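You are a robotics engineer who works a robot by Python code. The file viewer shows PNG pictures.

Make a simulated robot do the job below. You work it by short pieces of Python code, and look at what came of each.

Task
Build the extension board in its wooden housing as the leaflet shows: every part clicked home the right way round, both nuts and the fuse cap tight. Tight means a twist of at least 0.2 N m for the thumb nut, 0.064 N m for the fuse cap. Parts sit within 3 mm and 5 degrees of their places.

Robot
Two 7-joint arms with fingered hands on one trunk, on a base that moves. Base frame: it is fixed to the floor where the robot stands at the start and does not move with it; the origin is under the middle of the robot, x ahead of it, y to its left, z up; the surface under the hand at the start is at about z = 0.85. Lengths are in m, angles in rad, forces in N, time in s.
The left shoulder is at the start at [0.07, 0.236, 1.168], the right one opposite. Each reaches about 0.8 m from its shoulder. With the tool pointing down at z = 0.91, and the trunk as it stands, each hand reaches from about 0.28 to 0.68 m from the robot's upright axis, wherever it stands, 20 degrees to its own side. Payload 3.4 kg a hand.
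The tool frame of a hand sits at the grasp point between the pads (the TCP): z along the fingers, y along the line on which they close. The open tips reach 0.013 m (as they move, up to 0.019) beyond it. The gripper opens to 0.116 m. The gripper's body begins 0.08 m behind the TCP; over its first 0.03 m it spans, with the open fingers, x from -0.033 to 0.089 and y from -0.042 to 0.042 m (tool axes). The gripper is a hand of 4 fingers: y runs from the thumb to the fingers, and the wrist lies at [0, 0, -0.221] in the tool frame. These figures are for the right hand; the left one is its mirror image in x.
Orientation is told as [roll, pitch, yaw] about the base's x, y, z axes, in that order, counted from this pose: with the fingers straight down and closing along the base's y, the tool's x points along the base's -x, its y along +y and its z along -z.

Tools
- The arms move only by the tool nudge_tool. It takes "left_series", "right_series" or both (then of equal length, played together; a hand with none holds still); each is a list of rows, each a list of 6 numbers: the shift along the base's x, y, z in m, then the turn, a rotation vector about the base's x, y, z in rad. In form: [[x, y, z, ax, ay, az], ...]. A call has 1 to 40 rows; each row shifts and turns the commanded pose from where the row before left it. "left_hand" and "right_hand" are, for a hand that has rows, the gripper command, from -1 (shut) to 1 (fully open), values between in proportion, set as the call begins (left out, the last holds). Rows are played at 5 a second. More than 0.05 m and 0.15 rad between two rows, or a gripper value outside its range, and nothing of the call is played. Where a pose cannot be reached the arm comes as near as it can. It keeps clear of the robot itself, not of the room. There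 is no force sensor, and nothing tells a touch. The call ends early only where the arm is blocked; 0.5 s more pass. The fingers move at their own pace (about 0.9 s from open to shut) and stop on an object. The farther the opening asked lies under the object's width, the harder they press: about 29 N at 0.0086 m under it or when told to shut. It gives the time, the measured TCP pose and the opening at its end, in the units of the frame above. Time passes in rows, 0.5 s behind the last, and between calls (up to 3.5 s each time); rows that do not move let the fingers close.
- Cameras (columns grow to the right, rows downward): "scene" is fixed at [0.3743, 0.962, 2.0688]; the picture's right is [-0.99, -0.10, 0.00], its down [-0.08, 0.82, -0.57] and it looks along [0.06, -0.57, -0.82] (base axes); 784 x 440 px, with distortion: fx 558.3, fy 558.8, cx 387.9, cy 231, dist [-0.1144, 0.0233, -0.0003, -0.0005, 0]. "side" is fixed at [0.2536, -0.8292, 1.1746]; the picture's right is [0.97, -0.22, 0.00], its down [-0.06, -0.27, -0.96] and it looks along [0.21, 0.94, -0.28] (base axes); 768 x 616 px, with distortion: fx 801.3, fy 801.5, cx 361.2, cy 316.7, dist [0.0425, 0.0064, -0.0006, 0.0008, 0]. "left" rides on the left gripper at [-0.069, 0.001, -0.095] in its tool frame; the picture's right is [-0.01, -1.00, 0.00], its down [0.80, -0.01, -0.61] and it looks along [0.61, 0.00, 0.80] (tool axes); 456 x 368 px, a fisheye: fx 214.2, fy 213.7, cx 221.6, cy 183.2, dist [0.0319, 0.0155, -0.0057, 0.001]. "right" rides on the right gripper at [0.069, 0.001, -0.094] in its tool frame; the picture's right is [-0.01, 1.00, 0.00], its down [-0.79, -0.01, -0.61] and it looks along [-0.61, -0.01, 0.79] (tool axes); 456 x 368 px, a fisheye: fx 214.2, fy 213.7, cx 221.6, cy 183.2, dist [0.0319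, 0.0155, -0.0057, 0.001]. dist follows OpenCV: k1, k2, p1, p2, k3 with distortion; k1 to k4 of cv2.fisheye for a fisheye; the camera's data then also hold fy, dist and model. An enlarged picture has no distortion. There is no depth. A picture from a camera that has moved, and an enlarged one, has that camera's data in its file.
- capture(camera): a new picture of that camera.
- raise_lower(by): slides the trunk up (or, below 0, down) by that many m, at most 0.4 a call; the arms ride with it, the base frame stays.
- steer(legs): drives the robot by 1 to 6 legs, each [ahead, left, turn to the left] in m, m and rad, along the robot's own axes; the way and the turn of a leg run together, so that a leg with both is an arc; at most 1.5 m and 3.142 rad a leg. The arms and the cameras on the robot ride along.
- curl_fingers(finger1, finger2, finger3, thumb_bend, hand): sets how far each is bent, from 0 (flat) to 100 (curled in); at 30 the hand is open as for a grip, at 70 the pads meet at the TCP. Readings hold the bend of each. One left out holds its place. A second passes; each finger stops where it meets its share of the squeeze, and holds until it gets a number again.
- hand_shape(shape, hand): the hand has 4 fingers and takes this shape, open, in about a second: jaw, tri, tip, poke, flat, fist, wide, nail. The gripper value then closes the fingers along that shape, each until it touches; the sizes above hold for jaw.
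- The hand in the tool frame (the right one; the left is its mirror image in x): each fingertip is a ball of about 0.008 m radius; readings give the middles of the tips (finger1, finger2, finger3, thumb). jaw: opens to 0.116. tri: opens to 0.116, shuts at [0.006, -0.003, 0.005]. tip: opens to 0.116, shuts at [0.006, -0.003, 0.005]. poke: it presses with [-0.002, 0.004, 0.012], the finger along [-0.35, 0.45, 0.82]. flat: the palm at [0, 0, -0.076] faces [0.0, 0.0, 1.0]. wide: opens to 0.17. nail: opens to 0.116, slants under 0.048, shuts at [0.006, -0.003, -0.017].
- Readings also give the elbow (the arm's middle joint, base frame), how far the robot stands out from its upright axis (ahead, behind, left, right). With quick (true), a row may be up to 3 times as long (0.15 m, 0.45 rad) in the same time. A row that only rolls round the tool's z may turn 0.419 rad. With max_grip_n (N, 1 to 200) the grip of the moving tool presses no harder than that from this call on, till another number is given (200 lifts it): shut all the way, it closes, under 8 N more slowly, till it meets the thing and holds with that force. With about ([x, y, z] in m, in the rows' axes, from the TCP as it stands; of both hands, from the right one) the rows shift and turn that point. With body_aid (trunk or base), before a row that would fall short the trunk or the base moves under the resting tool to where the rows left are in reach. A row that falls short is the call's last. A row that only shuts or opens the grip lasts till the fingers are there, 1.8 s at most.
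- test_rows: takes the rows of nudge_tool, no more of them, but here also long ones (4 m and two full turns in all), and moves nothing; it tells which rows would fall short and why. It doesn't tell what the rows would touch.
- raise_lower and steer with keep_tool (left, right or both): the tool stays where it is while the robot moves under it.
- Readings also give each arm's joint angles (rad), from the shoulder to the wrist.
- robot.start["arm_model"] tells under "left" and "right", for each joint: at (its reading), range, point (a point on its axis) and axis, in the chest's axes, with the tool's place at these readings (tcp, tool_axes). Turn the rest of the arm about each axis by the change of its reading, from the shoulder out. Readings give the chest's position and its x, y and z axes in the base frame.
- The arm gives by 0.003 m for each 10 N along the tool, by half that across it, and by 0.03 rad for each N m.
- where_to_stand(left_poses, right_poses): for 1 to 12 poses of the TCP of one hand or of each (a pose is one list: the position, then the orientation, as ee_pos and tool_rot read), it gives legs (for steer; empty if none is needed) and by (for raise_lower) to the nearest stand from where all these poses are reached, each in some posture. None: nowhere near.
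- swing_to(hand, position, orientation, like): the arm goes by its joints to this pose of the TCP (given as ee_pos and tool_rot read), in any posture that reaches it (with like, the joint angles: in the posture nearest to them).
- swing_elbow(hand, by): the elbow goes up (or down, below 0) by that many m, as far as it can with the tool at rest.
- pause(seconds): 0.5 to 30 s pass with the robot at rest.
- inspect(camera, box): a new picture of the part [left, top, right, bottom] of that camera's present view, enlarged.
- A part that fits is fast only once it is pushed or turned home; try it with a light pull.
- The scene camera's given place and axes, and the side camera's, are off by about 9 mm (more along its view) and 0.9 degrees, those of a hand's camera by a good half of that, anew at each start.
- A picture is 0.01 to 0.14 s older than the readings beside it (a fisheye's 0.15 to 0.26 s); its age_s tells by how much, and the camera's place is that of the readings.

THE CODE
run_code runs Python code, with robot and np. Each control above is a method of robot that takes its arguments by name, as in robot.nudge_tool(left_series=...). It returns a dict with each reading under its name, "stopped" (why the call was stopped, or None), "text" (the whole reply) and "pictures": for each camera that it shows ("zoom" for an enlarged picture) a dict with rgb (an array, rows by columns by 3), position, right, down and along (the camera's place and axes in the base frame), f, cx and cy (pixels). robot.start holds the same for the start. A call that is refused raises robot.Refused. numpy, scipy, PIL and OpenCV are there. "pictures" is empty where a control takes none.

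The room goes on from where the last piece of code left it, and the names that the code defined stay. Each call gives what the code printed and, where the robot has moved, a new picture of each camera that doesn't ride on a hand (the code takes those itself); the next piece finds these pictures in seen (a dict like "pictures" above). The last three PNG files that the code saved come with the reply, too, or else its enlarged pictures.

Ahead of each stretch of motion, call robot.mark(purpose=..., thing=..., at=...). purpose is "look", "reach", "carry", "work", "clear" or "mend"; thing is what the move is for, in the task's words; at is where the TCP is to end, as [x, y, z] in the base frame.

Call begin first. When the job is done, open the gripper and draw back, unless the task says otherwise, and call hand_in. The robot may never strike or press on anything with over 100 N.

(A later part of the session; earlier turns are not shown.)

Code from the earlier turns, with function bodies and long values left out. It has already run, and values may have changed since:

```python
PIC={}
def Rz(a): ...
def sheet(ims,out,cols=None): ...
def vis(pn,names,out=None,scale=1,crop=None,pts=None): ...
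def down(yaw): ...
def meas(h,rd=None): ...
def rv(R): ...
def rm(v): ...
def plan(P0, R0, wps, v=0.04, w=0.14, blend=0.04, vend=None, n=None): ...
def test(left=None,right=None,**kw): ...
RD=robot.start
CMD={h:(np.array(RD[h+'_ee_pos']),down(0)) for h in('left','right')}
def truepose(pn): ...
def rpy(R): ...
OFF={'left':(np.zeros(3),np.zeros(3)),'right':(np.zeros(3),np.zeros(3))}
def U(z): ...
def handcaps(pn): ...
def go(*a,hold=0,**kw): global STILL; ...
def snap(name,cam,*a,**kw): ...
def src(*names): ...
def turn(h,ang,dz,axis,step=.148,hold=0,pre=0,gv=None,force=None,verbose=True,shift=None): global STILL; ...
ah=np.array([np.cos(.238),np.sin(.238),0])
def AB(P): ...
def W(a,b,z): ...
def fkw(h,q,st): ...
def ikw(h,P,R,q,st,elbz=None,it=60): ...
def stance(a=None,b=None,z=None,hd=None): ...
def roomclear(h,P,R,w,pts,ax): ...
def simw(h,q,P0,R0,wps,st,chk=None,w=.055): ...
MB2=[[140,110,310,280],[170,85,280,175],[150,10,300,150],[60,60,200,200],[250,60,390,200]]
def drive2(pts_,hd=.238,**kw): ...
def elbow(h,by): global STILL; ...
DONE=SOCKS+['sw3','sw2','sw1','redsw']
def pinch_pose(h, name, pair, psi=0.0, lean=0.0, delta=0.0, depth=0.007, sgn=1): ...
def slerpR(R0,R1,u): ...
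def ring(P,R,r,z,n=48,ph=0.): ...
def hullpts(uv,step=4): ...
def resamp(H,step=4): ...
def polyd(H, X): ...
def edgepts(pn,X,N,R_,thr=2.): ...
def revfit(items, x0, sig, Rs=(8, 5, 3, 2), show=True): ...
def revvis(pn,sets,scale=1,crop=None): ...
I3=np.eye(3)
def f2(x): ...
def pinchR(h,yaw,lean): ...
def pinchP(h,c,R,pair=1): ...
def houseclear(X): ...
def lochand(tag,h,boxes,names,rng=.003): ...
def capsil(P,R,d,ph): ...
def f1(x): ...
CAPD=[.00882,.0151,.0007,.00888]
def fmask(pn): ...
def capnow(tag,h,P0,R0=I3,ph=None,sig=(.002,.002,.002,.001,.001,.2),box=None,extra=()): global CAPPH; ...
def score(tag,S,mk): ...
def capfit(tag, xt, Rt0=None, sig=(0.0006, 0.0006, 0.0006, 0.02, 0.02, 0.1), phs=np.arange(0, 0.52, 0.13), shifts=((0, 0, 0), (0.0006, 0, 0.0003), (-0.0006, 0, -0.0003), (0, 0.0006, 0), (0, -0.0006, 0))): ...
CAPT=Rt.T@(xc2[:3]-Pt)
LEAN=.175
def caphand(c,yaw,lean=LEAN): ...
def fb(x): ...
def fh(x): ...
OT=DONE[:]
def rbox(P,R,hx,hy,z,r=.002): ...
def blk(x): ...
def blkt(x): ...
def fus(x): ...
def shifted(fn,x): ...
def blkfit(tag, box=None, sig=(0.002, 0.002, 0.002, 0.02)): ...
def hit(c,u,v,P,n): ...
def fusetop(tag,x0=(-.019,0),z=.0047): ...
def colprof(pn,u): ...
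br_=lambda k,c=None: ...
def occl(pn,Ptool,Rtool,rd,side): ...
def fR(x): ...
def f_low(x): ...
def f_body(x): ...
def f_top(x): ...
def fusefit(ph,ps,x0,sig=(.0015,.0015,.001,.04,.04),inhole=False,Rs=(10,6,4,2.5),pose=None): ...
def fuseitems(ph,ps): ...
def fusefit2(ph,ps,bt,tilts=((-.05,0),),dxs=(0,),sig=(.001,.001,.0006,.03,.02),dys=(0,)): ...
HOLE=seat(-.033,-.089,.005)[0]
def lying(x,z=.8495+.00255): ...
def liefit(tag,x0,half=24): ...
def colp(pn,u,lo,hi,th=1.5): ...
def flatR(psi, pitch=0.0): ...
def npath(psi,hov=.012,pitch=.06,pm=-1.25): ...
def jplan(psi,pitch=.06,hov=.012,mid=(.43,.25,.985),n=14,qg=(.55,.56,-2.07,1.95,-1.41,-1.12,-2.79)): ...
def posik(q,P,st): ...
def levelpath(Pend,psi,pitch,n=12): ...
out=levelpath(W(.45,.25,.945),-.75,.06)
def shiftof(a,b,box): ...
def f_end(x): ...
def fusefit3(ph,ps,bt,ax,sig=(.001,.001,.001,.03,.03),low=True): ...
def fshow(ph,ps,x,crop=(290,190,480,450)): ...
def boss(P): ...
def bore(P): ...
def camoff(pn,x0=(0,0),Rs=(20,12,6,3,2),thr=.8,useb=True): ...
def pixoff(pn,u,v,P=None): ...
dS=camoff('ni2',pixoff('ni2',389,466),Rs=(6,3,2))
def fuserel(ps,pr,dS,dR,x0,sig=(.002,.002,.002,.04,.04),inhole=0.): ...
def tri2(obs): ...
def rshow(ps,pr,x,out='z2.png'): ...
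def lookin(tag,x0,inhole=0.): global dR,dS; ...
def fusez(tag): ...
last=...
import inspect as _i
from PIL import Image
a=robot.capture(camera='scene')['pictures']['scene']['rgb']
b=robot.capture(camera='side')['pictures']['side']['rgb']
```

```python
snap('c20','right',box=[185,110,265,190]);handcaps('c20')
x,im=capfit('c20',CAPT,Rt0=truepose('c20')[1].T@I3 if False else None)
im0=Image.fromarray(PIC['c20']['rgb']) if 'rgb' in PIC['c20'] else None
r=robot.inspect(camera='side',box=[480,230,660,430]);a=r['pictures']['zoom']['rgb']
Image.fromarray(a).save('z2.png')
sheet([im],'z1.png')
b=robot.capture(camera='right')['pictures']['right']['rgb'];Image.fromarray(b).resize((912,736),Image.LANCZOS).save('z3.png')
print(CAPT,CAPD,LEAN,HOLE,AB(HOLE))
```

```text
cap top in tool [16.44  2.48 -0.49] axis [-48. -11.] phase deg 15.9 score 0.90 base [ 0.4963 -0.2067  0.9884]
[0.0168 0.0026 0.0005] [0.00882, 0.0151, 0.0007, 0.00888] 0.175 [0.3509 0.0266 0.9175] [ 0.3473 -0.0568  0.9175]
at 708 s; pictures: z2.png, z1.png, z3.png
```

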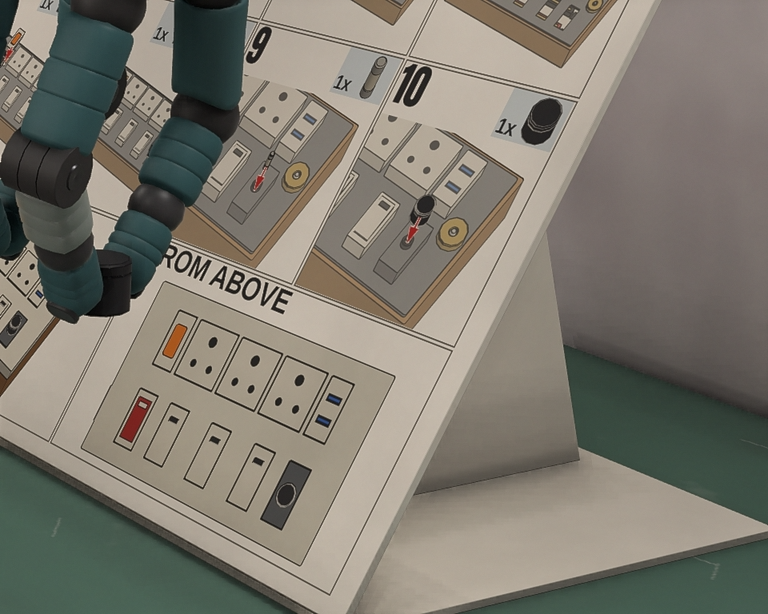

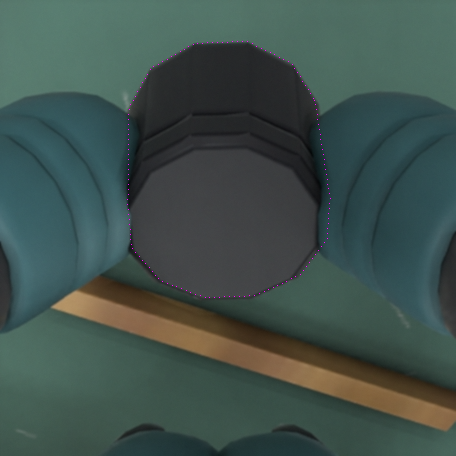

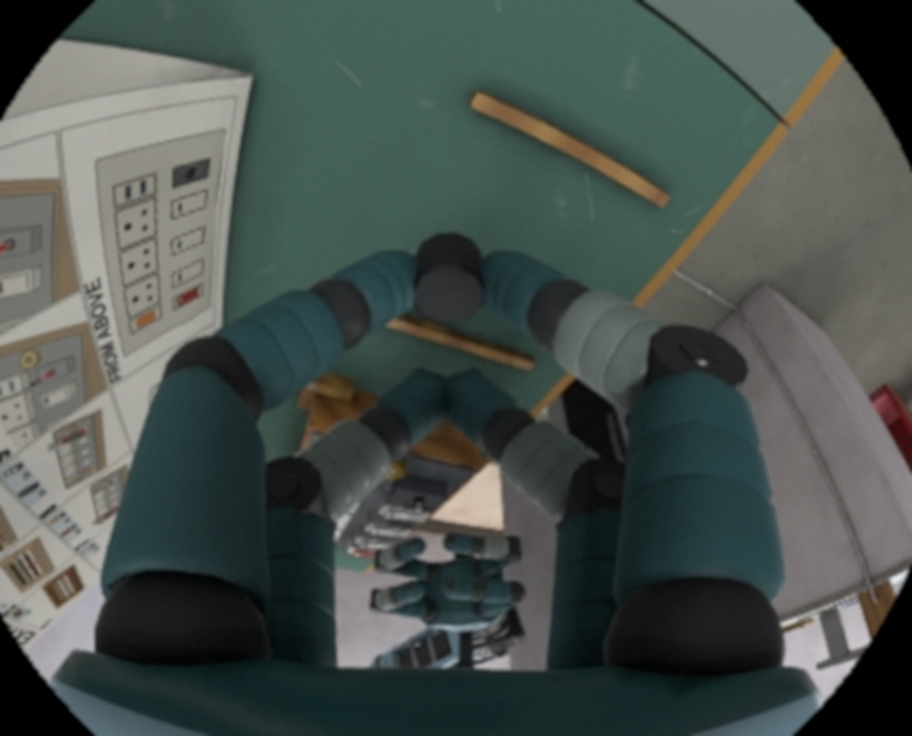

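```python
Rf_=flatR(-.85,.065)
Lw1=[(W(.385,.04,.985),Rf_),(W(.44,.215,.982),flatR(-.75,.06))]
Pc,Rc=caphand(np.r_[HOLE[:2],.958],2.95)
Rw1=[(W(.40,-.17,.985),pinchR('right',2.5,LEAN)),(Pc,Rc)]
t=test(left=Lw1,right=Rw1);print(t)
st=stance()
q=np.array(RD['right_joint angles']);P0,R0=meas('right')
q1,e,pts,cl,qs=simw('right',q,P0,R0,Rw1,st,chk=True,w=.02);print(np.round(q1,2),e,cl);print(np.round(qs[:,6],2))
for o in out: print(np.round(AB(o[0]),3),np.round(rpy(o[1]),2),np.round(o[2],2))
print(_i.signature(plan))
```

```text
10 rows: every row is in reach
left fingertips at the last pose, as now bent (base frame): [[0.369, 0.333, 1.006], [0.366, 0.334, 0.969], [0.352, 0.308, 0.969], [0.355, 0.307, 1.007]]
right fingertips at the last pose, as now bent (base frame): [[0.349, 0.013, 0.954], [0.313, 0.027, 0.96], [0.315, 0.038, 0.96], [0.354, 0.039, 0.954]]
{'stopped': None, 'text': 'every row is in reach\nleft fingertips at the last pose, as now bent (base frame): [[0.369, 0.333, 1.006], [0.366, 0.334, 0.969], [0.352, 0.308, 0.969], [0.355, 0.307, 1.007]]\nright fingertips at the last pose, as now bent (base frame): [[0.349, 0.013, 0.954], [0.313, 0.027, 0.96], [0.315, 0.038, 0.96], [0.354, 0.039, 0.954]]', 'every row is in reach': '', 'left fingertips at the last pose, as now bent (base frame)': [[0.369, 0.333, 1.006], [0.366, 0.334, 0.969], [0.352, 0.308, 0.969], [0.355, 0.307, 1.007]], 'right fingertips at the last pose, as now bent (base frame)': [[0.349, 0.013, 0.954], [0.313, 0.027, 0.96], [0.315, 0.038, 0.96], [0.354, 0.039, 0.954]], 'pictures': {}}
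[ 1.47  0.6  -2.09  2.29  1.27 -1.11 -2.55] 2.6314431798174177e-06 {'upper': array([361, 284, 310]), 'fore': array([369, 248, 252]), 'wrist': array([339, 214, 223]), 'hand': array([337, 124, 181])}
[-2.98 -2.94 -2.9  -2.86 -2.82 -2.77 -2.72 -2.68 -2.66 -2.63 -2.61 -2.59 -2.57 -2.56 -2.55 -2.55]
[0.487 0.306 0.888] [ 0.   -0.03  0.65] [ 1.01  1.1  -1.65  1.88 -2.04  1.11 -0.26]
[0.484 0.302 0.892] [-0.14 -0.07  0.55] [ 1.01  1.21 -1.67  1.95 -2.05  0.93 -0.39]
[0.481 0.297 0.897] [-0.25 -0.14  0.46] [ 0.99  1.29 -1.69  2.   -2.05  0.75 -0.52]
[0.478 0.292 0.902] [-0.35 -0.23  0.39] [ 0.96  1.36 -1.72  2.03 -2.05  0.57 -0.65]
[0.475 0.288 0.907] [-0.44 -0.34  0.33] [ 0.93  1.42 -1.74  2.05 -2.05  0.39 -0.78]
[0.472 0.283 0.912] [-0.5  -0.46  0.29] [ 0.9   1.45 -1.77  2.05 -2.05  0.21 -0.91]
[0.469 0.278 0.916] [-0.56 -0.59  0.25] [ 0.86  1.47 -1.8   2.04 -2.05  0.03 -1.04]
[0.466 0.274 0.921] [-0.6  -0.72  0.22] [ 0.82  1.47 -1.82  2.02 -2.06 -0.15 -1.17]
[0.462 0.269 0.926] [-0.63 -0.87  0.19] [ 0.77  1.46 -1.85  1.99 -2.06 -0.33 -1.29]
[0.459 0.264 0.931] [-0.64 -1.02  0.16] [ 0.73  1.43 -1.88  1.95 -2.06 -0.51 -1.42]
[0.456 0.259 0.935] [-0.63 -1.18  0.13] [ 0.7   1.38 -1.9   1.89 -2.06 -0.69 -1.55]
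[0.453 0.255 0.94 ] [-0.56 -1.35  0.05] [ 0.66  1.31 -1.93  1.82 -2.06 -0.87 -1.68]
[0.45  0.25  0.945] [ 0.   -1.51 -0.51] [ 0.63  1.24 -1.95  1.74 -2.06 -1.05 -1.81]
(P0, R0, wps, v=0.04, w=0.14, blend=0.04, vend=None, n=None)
at 708 s; pictures: scene, side
```

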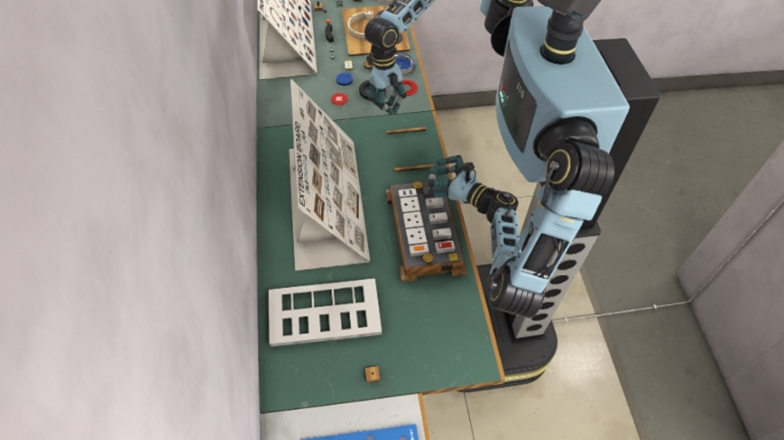

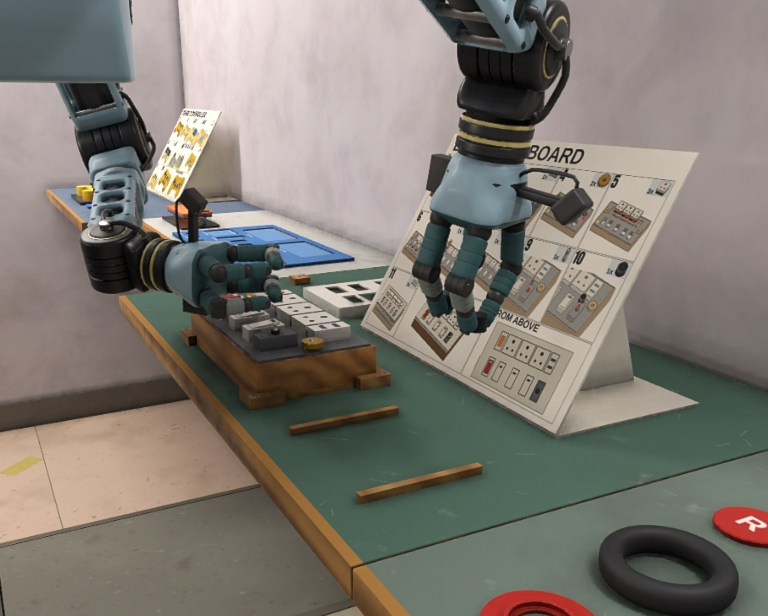

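```python
q=np.array(RD['left_joint angles']);P0,R0=meas('left')
qa,e,pts,cl,qs=simw('left',q,P0,R0,Lw1,st,chk=True,w=.014);print(np.round(qa,2),e,cl)
Pe=W(.53,.275,.95);Re=down(.35)
qb,e,pts,_=ikw('left',Pe,Re,out[0][2],st,it=80);print(np.round(qb,2),e)
Pa=Lw1[-1][0];out2=[]
for u in np.linspace(0,1,13)[1:]:
    qq=posik(qa+(qb-qa)*u,Pa+(Pe-Pa)*u,st);p,r,pts,ax=fkw('left',qq,st);out2.append((p,r));print(np.round(AB(p),3),np.round(rpy(r),2),np.round(qq,2),roomclear('left',p,r,.014,pts,ax))
Lw=Lw1+out2[:-1]+[(Pe,Re)]
t=test(left=Lw,right=Rw1,v=.025,w=.13);print(t['text'])
q1,e,pts,cl,qs=simw('left',q,P0,R0,Lw,st,chk=True,w=.014);print(np.round(q1,2),e,cl)
```

```text
[ 0.76  1.29 -2.07  1.95 -1.97 -0.99 -1.97] 8.266799961721529e-07 {'upper': array([485, 379, 456]), 'fore': array([512, 312, 418]), 'wrist': array([502, 300, 424]), 'hand': array([363, 145, 251])}
[ 1.16  1.   -1.59  1.83 -1.88  1.28 -0.58] 1.4168344003448135e-06
[0.448 0.22  0.979] [-0.47 -1.37 -0.06] [ 0.79  1.37 -2.03  2.01 -1.96 -0.8  -1.85] {'upper': [536, 534, 564], 'fore': [502, 385, 485], 'wrist': [489, 363, 474], 'hand': [353, 164, 280]}
[0.455 0.225 0.977] [-0.53 -1.23  0.  ] [ 0.83  1.43 -1.99  2.07 -1.95 -0.61 -1.74] {'upper': [546, 534, 564], 'fore': [490, 388, 479], 'wrist': [474, 366, 464], 'hand': [343, 164, 276]}
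[0.462 0.23  0.974] [-0.55 -1.09  0.02] [ 0.88  1.47 -1.95  2.11 -1.95 -0.42 -1.62] {'upper': [553, 534, 564], 'fore': [475, 387, 472], 'wrist': [457, 364, 453], 'hand': [334, 162, 273]}
[0.47  0.235 0.971] [-0.54 -0.95  0.03] [ 0.92  1.5  -1.91  2.14 -1.94 -0.24 -1.51] {'upper': [556, 534, 564], 'fore': [459, 384, 463], 'wrist': [439, 358, 441], 'hand': [326, 157, 270]}
[0.478 0.24  0.969] [-0.52 -0.82  0.03] [ 0.97  1.51 -1.86  2.15 -1.93 -0.05 -1.39] {'upper': [556, 534, 564], 'fore': [442, 377, 451], 'wrist': [419, 351, 427], 'hand': [317, 153, 267]}
[0.485 0.245 0.966] [-0.48 -0.69  0.04] [ 1.02  1.49 -1.82  2.15 -1.93  0.14 -1.28] {'upper': [552, 534, 564], 'fore': [422, 367, 438], 'wrist': [398, 340, 412], 'hand': [309, 149, 265]}
[0.492 0.25  0.963] [-0.44 -0.56  0.06] [ 1.06  1.46 -1.78  2.14 -1.92  0.33 -1.16] {'upper': [543, 534, 564], 'fore': [402, 354, 422], 'wrist': [375, 326, 394], 'hand': [300, 146, 264]}
[0.5   0.255 0.961] [-0.38 -0.43  0.08] [ 1.1   1.4  -1.74  2.12 -1.91  0.52 -1.05] {'upper': [530, 534, 564], 'fore': [380, 337, 404], 'wrist': [353, 309, 375], 'hand': [280, 145, 260]}
[0.507 0.26  0.958] [-0.31 -0.31  0.12] [ 1.13  1.33 -1.7   2.08 -1.91  0.71 -0.93] {'upper': [512, 532, 564], 'fore': [357, 317, 382], 'wrist': [329, 289, 353], 'hand': [260, 144, 253]}
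[0.515 0.265 0.955] [-0.23 -0.2   0.17] [ 1.15  1.23 -1.66  2.02 -1.9   0.9  -0.82] {'upper': [491, 526, 564], 'fore': [333, 292, 358], 'wrist': [304, 265, 328], 'hand': [242, 142, 246]}
[0.522 0.27  0.953] [-0.12 -0.09  0.25] [ 1.16  1.13 -1.63  1.94 -1.89  1.09 -0.7 ] {'upper': [467, 513, 558], 'fore': [307, 263, 330], 'wrist': [278, 236, 299], 'hand': [224, 134, 240]}
[0.53  0.275 0.95 ] [ 0.   -0.    0.35] [ 1.16  1.   -1.59  1.83 -1.88  1.28 -0.58] {'upper': [441, 488, 544], 'fore': [279, 230, 299], 'wrist': [250, 203, 268], 'hand': [205, 129, 236]}
29 rows: every row is in reach
left fingertips at the last pose, as now bent (base frame): [[0.461, 0.412, 0.971], [0.426, 0.399, 0.973], [0.436, 0.371, 0.972], [0.472, 0.384, 0.972]]
right fingertips at the last pose, as now bent (base frame): [[0.349, 0.013, 0.954], [0.314, 0.028, 0.961], [0.316, 0.038, 0.961], [0.354, 0.039, 0.954]]
every row is in reach
left fingertips at the last pose, as now bent (base frame): [[0.461, 0.412, 0.971], [0.426, 0.399, 0.973], [0.436, 0.371, 0.972], [0.472, 0.384, 0.972]]
right fingertips at the last pose, as now bent (base frame): [[0.349, 0.013, 0.954], [0.314, 0.028, 0.961], [0.316, 0.038, 0.961], [0.354, 0.039, 0.954]]
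[ 0.99  1.   -1.39  1.83 -1.95  1.35 -0.61] 1.822670776060373e-05 {'upper': array([451, 379, 457]), 'fore': array([280, 230, 298]), 'wrist': array([250, 203, 267]), 'hand': array([205, 129, 236])}
at 708 s; pictures: scene, side
```

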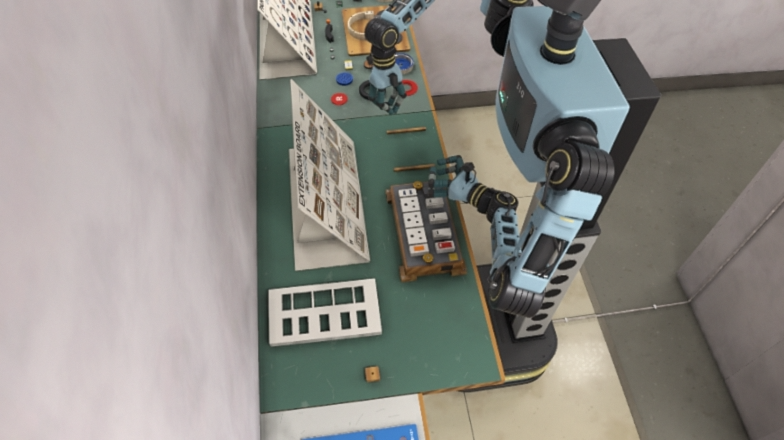

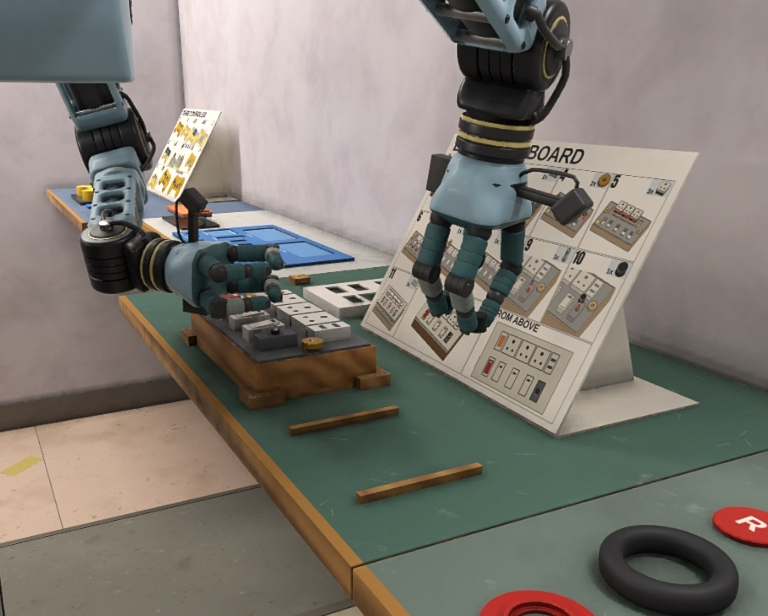

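```python
robot.mark(purpose='carry',thing='fuse cap',at=[float(x) for x in Pc])
go(left=Lw,right=Rw1,v=.025,w=.13,hold=3)
print(RD['left_joint angles'],RD['right_joint angles'],RD['right_fingertips'],RD['chest position'])
b=robot.capture(camera='right')['pictures']['right']['rgb'];Image.fromarray(b).resize((912,736),Image.LANCZOS).save('z3.png')
snap('c21D','side',HOLE+U(.02),30);sheet([vis('c21D',[])],'z2.png')
```

```text
left t=714.8 [0.447  0.3908 0.9557] [-0.013  0.005  0.359] w 0.0138 meas-cmd [-3.2 -1.4  5.7] [-13.9   0.2   9. ]
    q [ 1.36  1.   -1.81  1.86 -1.8   1.2  -0.54] elb [0.2073, 0.5453, 1.2923]
  right t=714.8 [0.3329 0.0318 0.9608] [-0.006 -0.173  2.952] w 0.0067 meas-cmd [-2.4 -0.5 -0.6] [ 5.4 -3.1  1. ]
    q [ 1.48  0.62 -2.09  2.31  1.25 -1.11 -2.54] elb [0.4712, -0.2369, 1.2982]
[1.356, 1.005, -1.81, 1.859, -1.805, 1.197, -0.543] [1.477, 0.618, -2.094, 2.314, 1.246, -1.108, -2.538] [[0.0185, 0.015, 0.0036], [-0.0196, 0.0068, 0.0038], [-0.019, -0.0041, 0.0045], [0.019, -0.0119, 0.0045]] [0.09, 0.0521, 1.3347]
at 715 s; pictures: scene, side, z3.png, z2.png
```

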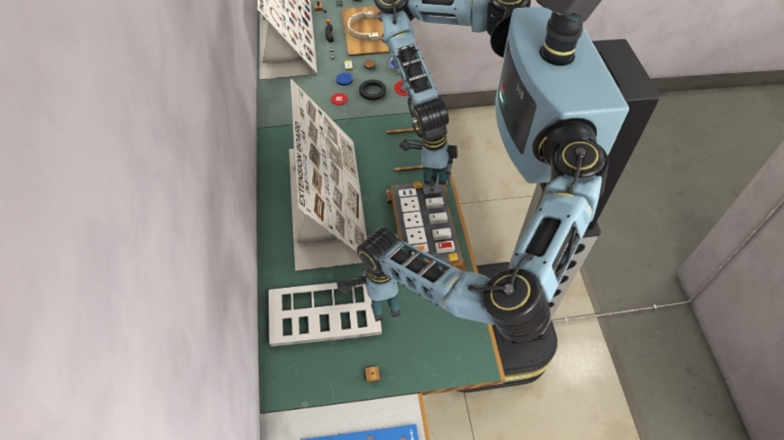

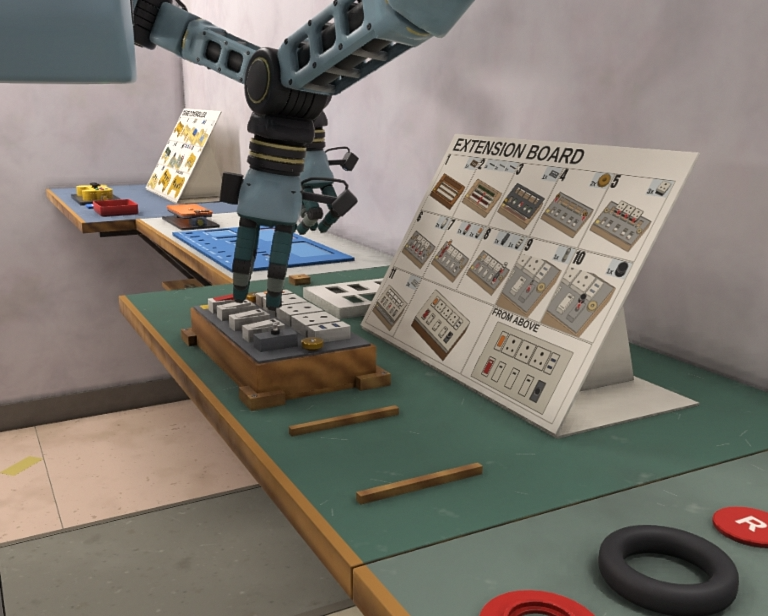

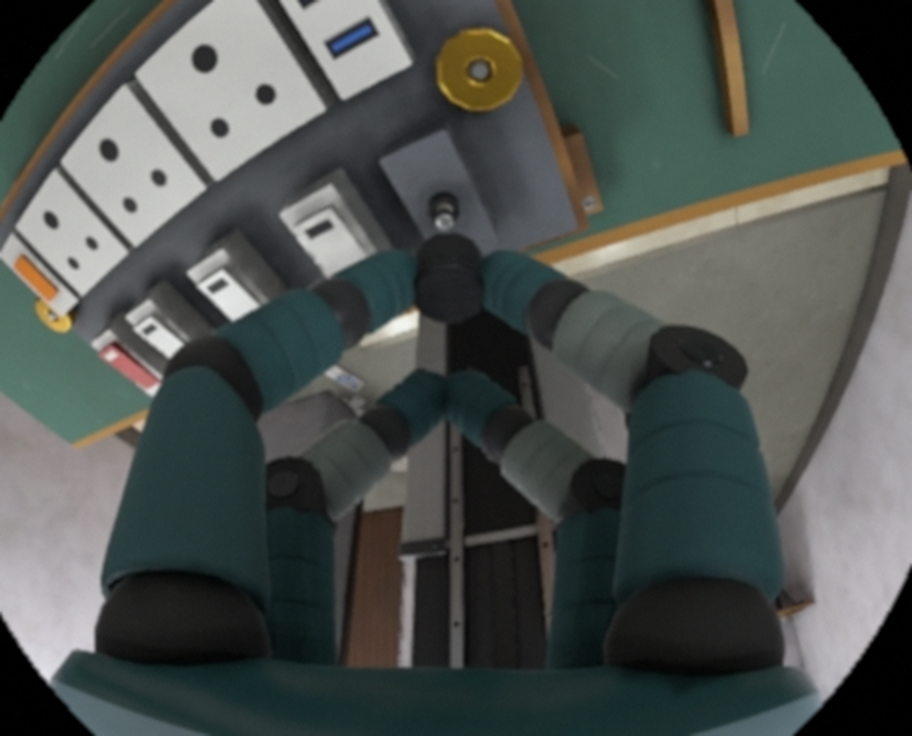

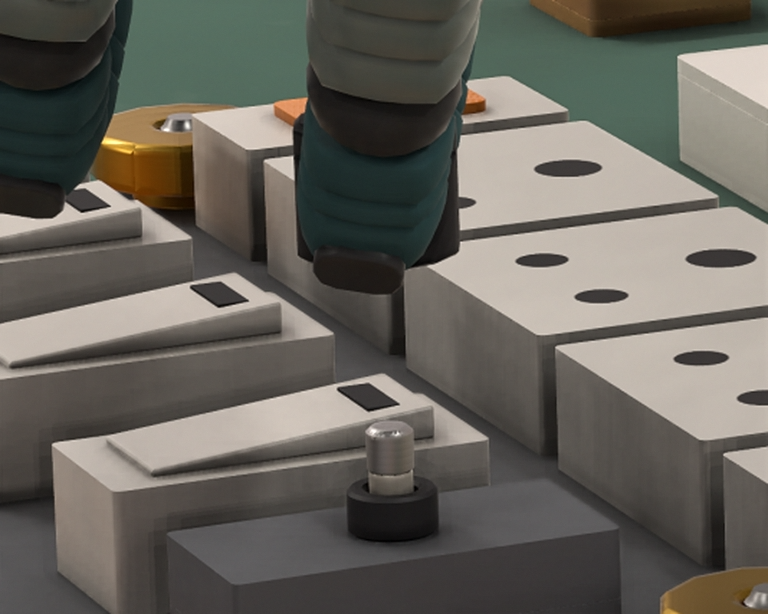

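```python
print(DONE,OT,MB2)
ns=lochand('c22','right',[[130,20,290,150],[60,0,220,130],[30,60,170,190]],['f5']+list(OT))
snap('c22z','right',box=[185,85,265,165]);handcaps('c22z')
xc,im=capfit('c22z',CAPT)
fm=fmask('c22z')
def bossfit(tag,capx=None):
    f=lambda x:np.r_[ring(HOLE+np.r_[x,0],I3,.00505,-.005),ring(HOLE+np.r_[x,0],I3,.00505,-.0005)]
    return f
print('cap top - hole',np.round(Rz(.238).T@(xc[:3]-HOLE)*1000,2))
sheet([vis(ns[0],['f5']+list(OT)),vis(ns[1],['f5']+list(OT)),revvis('c22z',[boss(HOLE),capsil(xc[:3],rm(np.r_[xc[3:5],0]),CAPD,xc[5])])],'z1.png')
print(OFF['right'])
```

```text
['sock1', 'sock2', 'sock3', 'sw3', 'sw2', 'sw1', 'redsw', 'lamp', 'usb', 'holder'] ['sock1', 'sock2', 'sock3', 'sw3', 'sw2', 'sw1', 'redsw', 'lamp', 'usb'] [[140, 110, 310, 280], [170, 85, 280, 175], [150, 10, 300, 150], [60, 60, 200, 200], [250, 60, 390, 200]]
 fit [0.8  0.15 0.83 0.23 0.14 0.24 0.36 0.31 0.27 0.37 0.31 0.16 0.29 0.51 0.2  0.27 0.46 0.77 0.46 0.46 0.36 0.43]
 true right [0.3333 0.0304 0.9603] [-0.0064 -0.1702  2.9506] true-cmd [-2.01 -1.9  -1.07] [ 5.2 -5.9 -0.5]
 cap top in tool [16.83  2.03 -1.52] axis [-16.  -3.] phase deg 17.4 score 0.91 base [0.3494 0.0252 0.959 ]
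cap top - hole [-1.81 -1.02 41.46]
(array([-0.002 , -0.0019, -0.0011]), array([ 0.0052, -0.0059, -0.0005]))
at 715 s; pictures: z1.png
```

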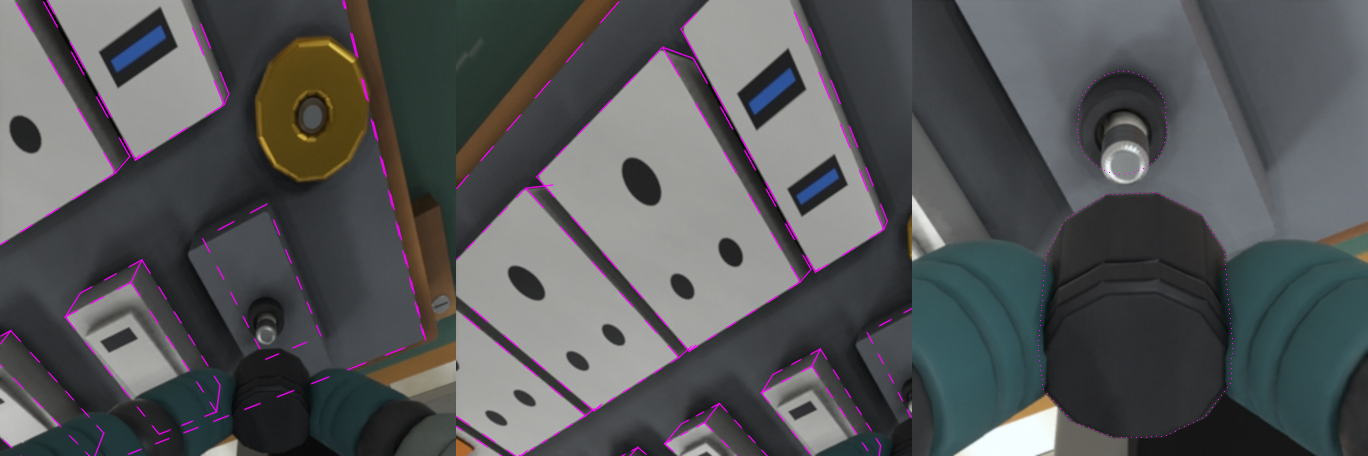

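```python
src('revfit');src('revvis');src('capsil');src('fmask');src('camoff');print(dS)
snap('c22D','side',HOLE+U(.02),22)
im=revvis('c22D',[boss(HOLE+dS),capsil(xc[:3]+dS,rm(np.r_[xc[3:5],0]),CAPD,xc[5])]);sheet([im],'z1.png')
```

```text
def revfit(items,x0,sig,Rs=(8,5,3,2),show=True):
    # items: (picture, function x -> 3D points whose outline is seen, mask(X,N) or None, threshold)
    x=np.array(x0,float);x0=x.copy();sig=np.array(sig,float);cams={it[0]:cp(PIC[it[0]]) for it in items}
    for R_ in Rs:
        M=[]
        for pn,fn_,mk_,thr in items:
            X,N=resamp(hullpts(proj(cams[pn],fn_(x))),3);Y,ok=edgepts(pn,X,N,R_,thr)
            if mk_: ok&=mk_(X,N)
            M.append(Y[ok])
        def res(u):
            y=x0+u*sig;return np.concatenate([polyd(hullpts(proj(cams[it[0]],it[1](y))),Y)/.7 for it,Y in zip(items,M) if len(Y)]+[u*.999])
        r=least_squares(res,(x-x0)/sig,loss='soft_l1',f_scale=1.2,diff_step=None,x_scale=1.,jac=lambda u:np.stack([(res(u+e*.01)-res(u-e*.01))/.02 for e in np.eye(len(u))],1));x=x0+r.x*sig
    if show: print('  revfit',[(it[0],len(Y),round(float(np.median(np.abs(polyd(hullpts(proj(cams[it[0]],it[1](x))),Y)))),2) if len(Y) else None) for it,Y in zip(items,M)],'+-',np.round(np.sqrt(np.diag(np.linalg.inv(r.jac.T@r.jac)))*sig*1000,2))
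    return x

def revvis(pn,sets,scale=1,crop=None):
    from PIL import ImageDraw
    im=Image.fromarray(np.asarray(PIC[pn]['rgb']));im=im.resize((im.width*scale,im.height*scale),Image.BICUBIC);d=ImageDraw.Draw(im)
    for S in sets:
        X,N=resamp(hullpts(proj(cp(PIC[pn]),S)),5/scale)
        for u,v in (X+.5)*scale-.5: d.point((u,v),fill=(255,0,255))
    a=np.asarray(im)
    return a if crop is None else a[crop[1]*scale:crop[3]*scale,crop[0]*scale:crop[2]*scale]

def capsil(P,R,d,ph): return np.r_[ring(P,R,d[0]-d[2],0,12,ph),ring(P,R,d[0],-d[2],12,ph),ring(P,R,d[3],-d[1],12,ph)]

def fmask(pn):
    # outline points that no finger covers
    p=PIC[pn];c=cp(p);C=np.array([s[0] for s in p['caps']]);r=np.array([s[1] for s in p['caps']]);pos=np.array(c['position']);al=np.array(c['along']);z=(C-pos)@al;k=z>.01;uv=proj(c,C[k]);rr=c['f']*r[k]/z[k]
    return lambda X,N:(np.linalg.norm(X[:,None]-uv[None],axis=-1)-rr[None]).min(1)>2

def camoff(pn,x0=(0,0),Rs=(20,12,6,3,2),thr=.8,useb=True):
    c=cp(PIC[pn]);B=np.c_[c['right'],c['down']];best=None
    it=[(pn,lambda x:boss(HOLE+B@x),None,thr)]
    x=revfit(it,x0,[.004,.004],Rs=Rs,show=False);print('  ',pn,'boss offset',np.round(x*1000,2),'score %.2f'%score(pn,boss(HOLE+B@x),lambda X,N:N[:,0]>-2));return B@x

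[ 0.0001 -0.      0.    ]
at 715 s; pictures: z1.png
```

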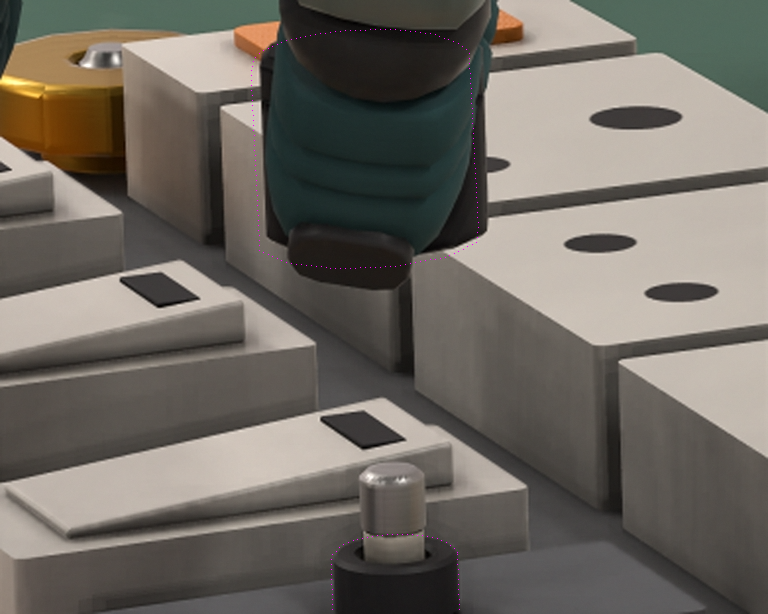

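```python
def capjoint(th,tD,x0,mkD=None,show=True):
    fm=fmask(th);mk=lambda X,N:fm(X,N)&((np.abs(N[:,0])<.8)|(X[:,1]<X[:,1].mean()-35))
    fh=lambda x:capsil(x[:3],rm(np.r_[x[3:5],0]),CAPD,x[5])
    fd=lambda x:capsil(x[:3]+dS,rm(np.r_[x[3:5],0]),CAPD,x[5])
    mkD=mkD or (lambda X,N:(np.abs(X[:,0]-X[:,0].mean())>.70*np.ptp(X[:,0])/2)&(X[:,1]>X[:,1].mean()-.3*np.ptp(X[:,1])))
    x=revfit([(th,fh,mk,1.5),(tD,fd,mkD,2.)],x0,(.001,.001,.001,.03,.03,.1),Rs=(14,8,5,3,2),show=show)
    Pt,Rt=truepose(th);Rc=rm(np.r_[x[3:5],0])
    print(' cap top in tool',np.round(Rt.T@(x[:3]-Pt)*1000,2),'axis(a,b)',np.round((Rz(.238).T@Rc[:,2])[:2]*1000),'bottom-hole',np.round(Rz(.238).T@(x[:3]-Rc[:,2]*CAPD[1]-HOLE)*1000,2))
    return x,[revvis(th,[fh(x),boss(HOLE)]),revvis(tD,[fd(x),boss(HOLE+dS)],crop=(156,0,612,456))]
x0=xc.copy();x0[:3]+=ah*.0008+U(.001)
xj,ims=capjoint('c22z','c22D',x0);sheet(ims,'z1.png')
```

```text
revfit [('c22z', 138, 0.49), ('c22D', 133, 0.26)] +- [0.01 0.03 0.01 2.98 1.46 3.46]
 cap top in tool [17.56  2.15 -2.61] axis(a,b) [ -3. -22.] bottom-hole [-1.   -1.19 27.32]
at 715 s; pictures: z1.png
```

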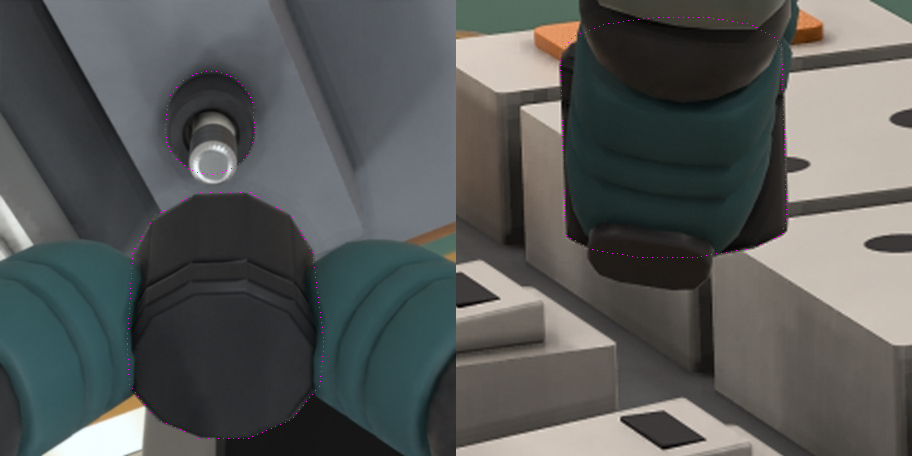

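```python
def capmove(x,zb,tilt=1.):
    Rc=rm(np.r_[x[3:5],0]);B=x[:3]-Rc[:,2]*CAPD[1];D=rm(-tilt*np.r_[x[3:5],0]);Pc,Rcmd=CMD['right']
    return np.r_[HOLE[:2],zb]+D@(Pc-B),D@Rcmd
Pn,Rn=capmove(xj,HOLE[2]+.0025,.8)
robot.mark(purpose='carry',thing='fuse cap',at=[float(x) for x in Pn])
go(right=[(Pn+U(.014),Rn),(Pn,Rn)],v=.006,hold=3)
ns=lochand('c23','right',[[130,20,290,150],[60,0,220,130],[30,60,170,190]],['f5']+list(OT))
snap('c23z','right',box=[185,100,265,180]);handcaps('c23z');snap('c23D','side',HOLE+U(.006),22)
Pt,Rt=truepose('c23z');Pp_,Rp_=truepose('c22z');x0=xj.copy();x0[:3]=Pt+Rt@Rp_.T@(xj[:3]-Pp_);x0[3:5]=rv(Rt@Rp_.T@rm(np.r_[xj[3:5],0]))[:2]
xk,ims=capjoint('c23z','c23D',x0);sheet(ims,'z1.png');sheet([revvis('c23D',[])],'z2.png')
```

```text
right t=716.9 [0.3344 0.0326 0.9368] [ 0.012 -0.171  2.951] w 0.0067 meas-cmd [-1.5 -1.4  0.4] [5.  0.2 3.1]
    q [ 1.42  0.57 -2.12  2.24  1.21 -1.09 -2.54] elb [0.4736, -0.2267, 1.2865]
 fit [0.16 0.23 0.3  0.14 0.17 0.09 0.27 0.3  0.17 0.12 0.29 0.27 0.43 0.4  0.52 1.16 0.49 0.47 0.49 0.27 0.28 0.21]
 true right [0.3342 0.0328 0.9357] [ 0.0119 -0.1685  2.9469] true-cmd [-1.78 -1.18 -0.68] [ 4.6 -2.3 -1. ]
  revfit [('c23z', 139, 0.26), ('c23D', 132, 0.24)] +- [0.01 0.03 0.01 2.94 1.53 3.25]
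 cap top in tool [17.35  2.1  -2.14] axis(a,b) [-2. -9.] bottom-hole [0.18 0.88 2.36]
at 717 s; pictures: scene, side, z1.png, z2.png
```

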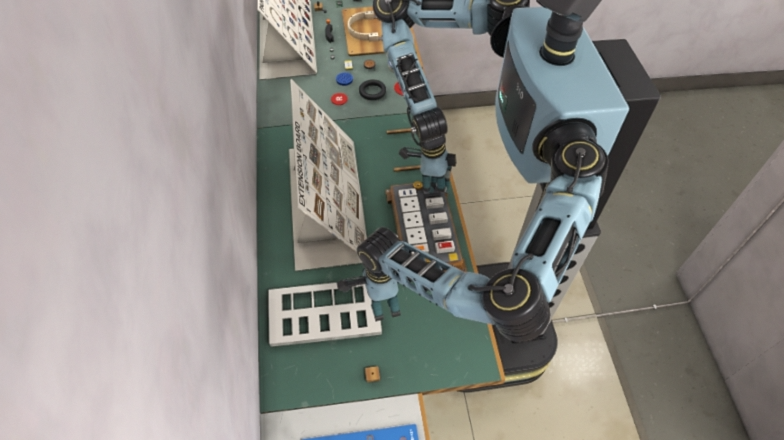

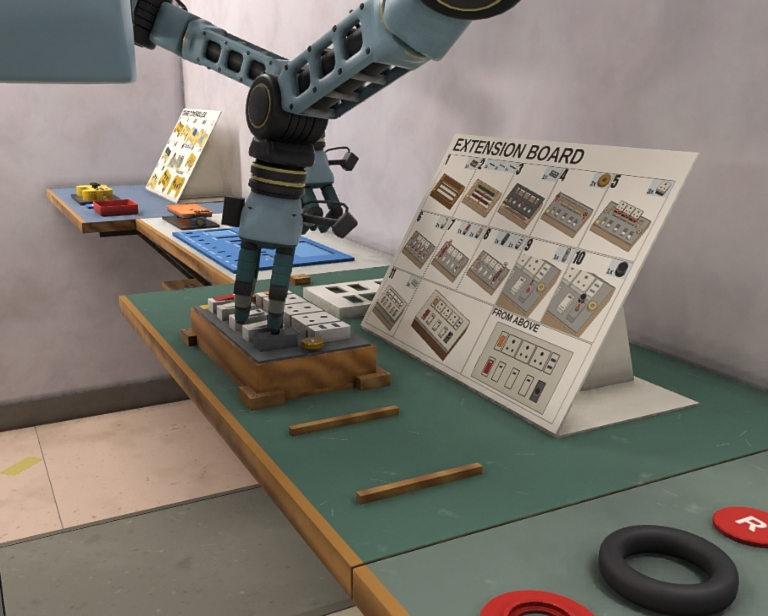

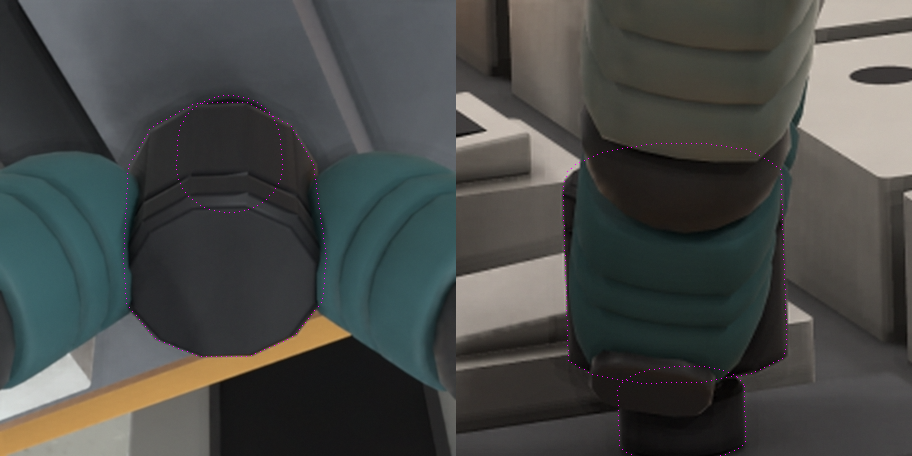

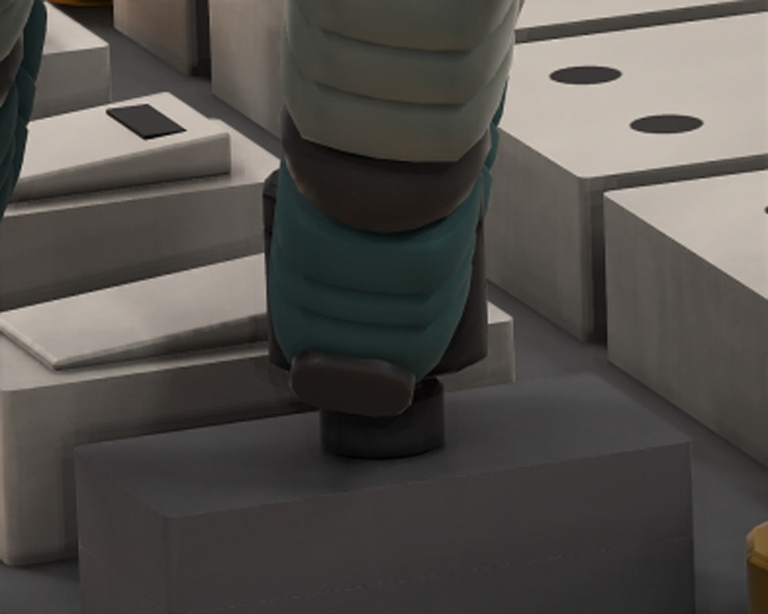

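```python
Pn,Rn=capmove(xk,HOLE[2]-.002,.6)
robot.mark(purpose='carry',thing='fuse cap',at=[float(x) for x in Pn])
go(right=[(Pn+U(.0035),Rn),(Pn,Rn)],v=.0018,blend=.001,hold=3)
def capnow(tag,xp,tp,boxes=[[130,20,290,150],[60,0,220,130],[30,60,170,190]],mkD=None):
    ns=lochand(tag,'right',boxes,['f5']+list(OT))
    snap(tag+'z','right',box=[185,100,265,180]);handcaps(tag+'z');snap(tag+'D','side',HOLE+U(.006),22)
    Pt,Rt=truepose(tag+'z');Pp_,Rp_=truepose(tp+'z');x0=xp.copy();x0[:3]=Pt+Rt@Rp_.T@(xp[:3]-Pp_);x0[5]+=rv(Rt@Rp_.T)[2]
    x,ims=capjoint(tag+'z',tag+'D',x0,mkD);sheet(ims,'z1.png');sheet([revvis(tag+'D',[])],'z2.png');return x
xl=capnow('c24',xk,'c23')
```

```text
right t=718.6 [0.3348 0.0327 0.9335] [ 0.021 -0.168  2.947] w 0.007 meas-cmd [-1.2 -0.5  1.5] [ 1.1 -0.9  0.6]
    q [ 1.42  0.56 -2.14  2.22  1.2  -1.08 -2.53] elb [0.4758, -0.2269, 1.2851]
 fit [0.27 1.4  0.33 0.06 0.1  0.08 0.27 0.29 0.13 0.46 0.45 0.44 0.47 0.63 0.46 0.29 0.28 0.19]
 true right [0.3342 0.0319 0.9314] [ 0.0206 -0.166   2.9463] true-cmd [-1.79 -1.23 -0.63] [ 1.1 -3.  -0.2]
  revfit [('c24z', 137, 0.27), ('c24D', 130, 0.35)] +- [0.01 0.03 0.01 3.15 1.46 2.8 ]
 cap top in tool [17.1   2.19 -2.69] axis(a,b) [-19.   1.] bottom-hole [ 0.08 -0.12 -1.33]
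at 719 s; pictures: scene, side, z1.png, z2.png
```

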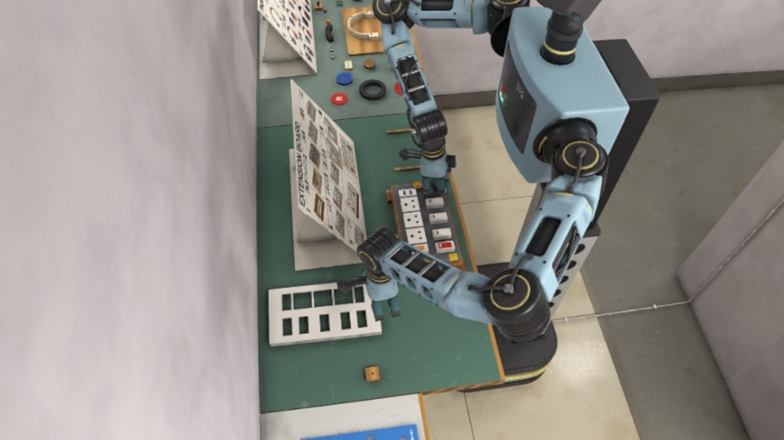

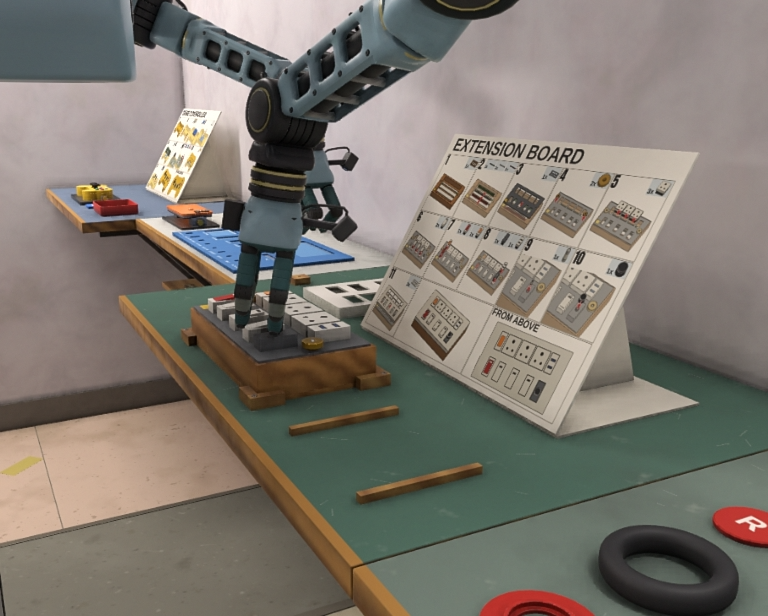

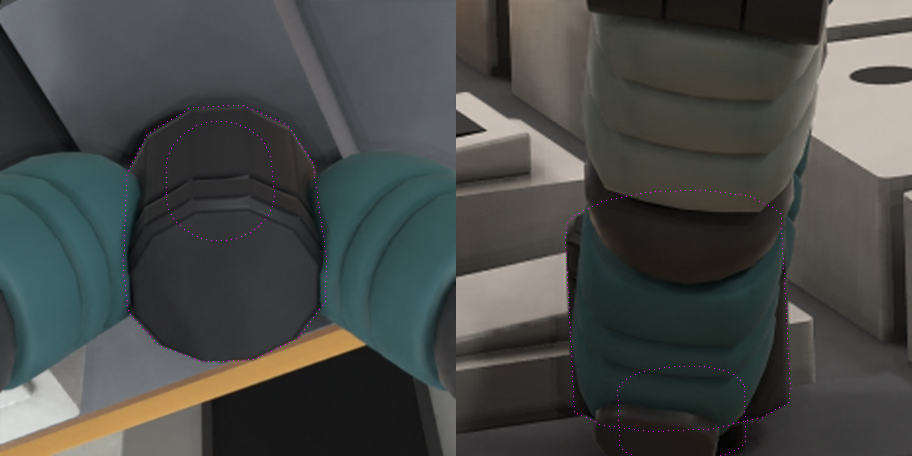

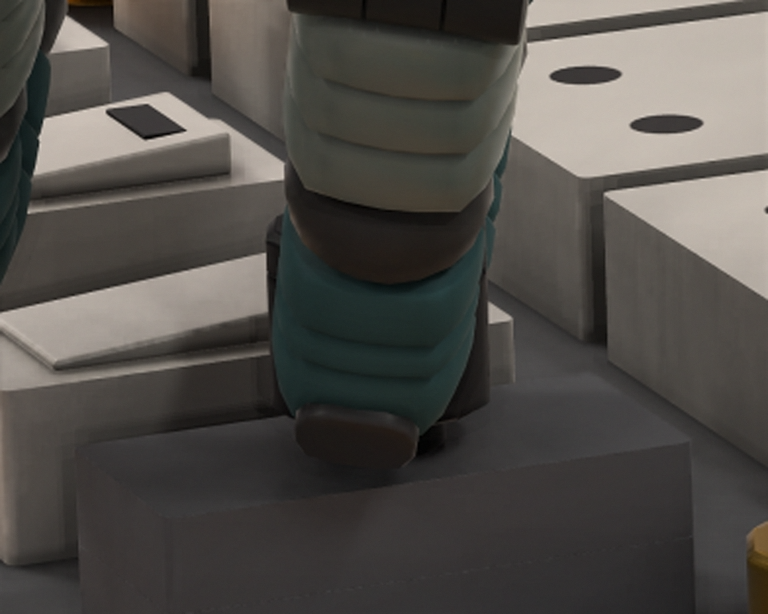

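```python
Pt,Rt=truepose('c24z');AXC=Rt.T@(np.r_[HOLE[:2],.925]-Pt);print(AXC)
robot.mark(purpose='work',thing='fuse cap',at=[float(x) for x in HOLE+U(.014)])
turn('right',-1.2,-.0005,AXC,hold=3)
b=robot.capture(camera='right')['pictures']['right']['rgb'];Image.fromarray(b).resize((912,736),Image.LANCZOS).save('z3.png')
allc=lambda X,N:(X[:,1]>X[:,1].mean()+.3*np.ptp(X[:,1]))|(X[:,1]<X[:,1].mean()-.35*np.ptp(X[:,1]))
xm=capnow('c25',xl,'c24',boxes=[[150,60,300,180],[60,90,200,230],[250,90,390,230]],mkD=allc)
```

```text
[0.0183 0.0019 0.0035]
  right t=721.6 [0.3496 0.0445 0.9332] [ 0.017 -0.167  1.749] w 0.007 meas-cmd [-2.  -0.9  1.7] [-0.8 -5.5  1.9]
    q [ 1.21  0.72 -1.98  2.3   0.89 -1.14 -1.34] [[0.0185, 0.015, 0.0036], [-0.0196, 0.0068, 0.0038], [-0.019, -0.0041, 0.0045], [0.0182, -0.0108, 0.0042]]
 fit [0.37 0.15 0.18 0.82 0.52 0.28 0.16 0.19]
 true right [0.3501 0.0439 0.9308] [ 0.0228 -0.1624  1.7462] true-cmd [-1.52 -1.45 -0.76] [-6.3 -0.7  0.1]
  revfit [('c25z', 130, 0.66), ('c25D', 159, 0.46)] +- [0.02 0.02 0.01 1.22 2.07 5.96]
 cap top in tool [16.83  2.19 -2.78] axis(a,b) [16. -3.] bottom-hole [-0.2   0.15 -1.77]
at 722 s; pictures: scene, side, z3.png, z1.png, z2.png
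```

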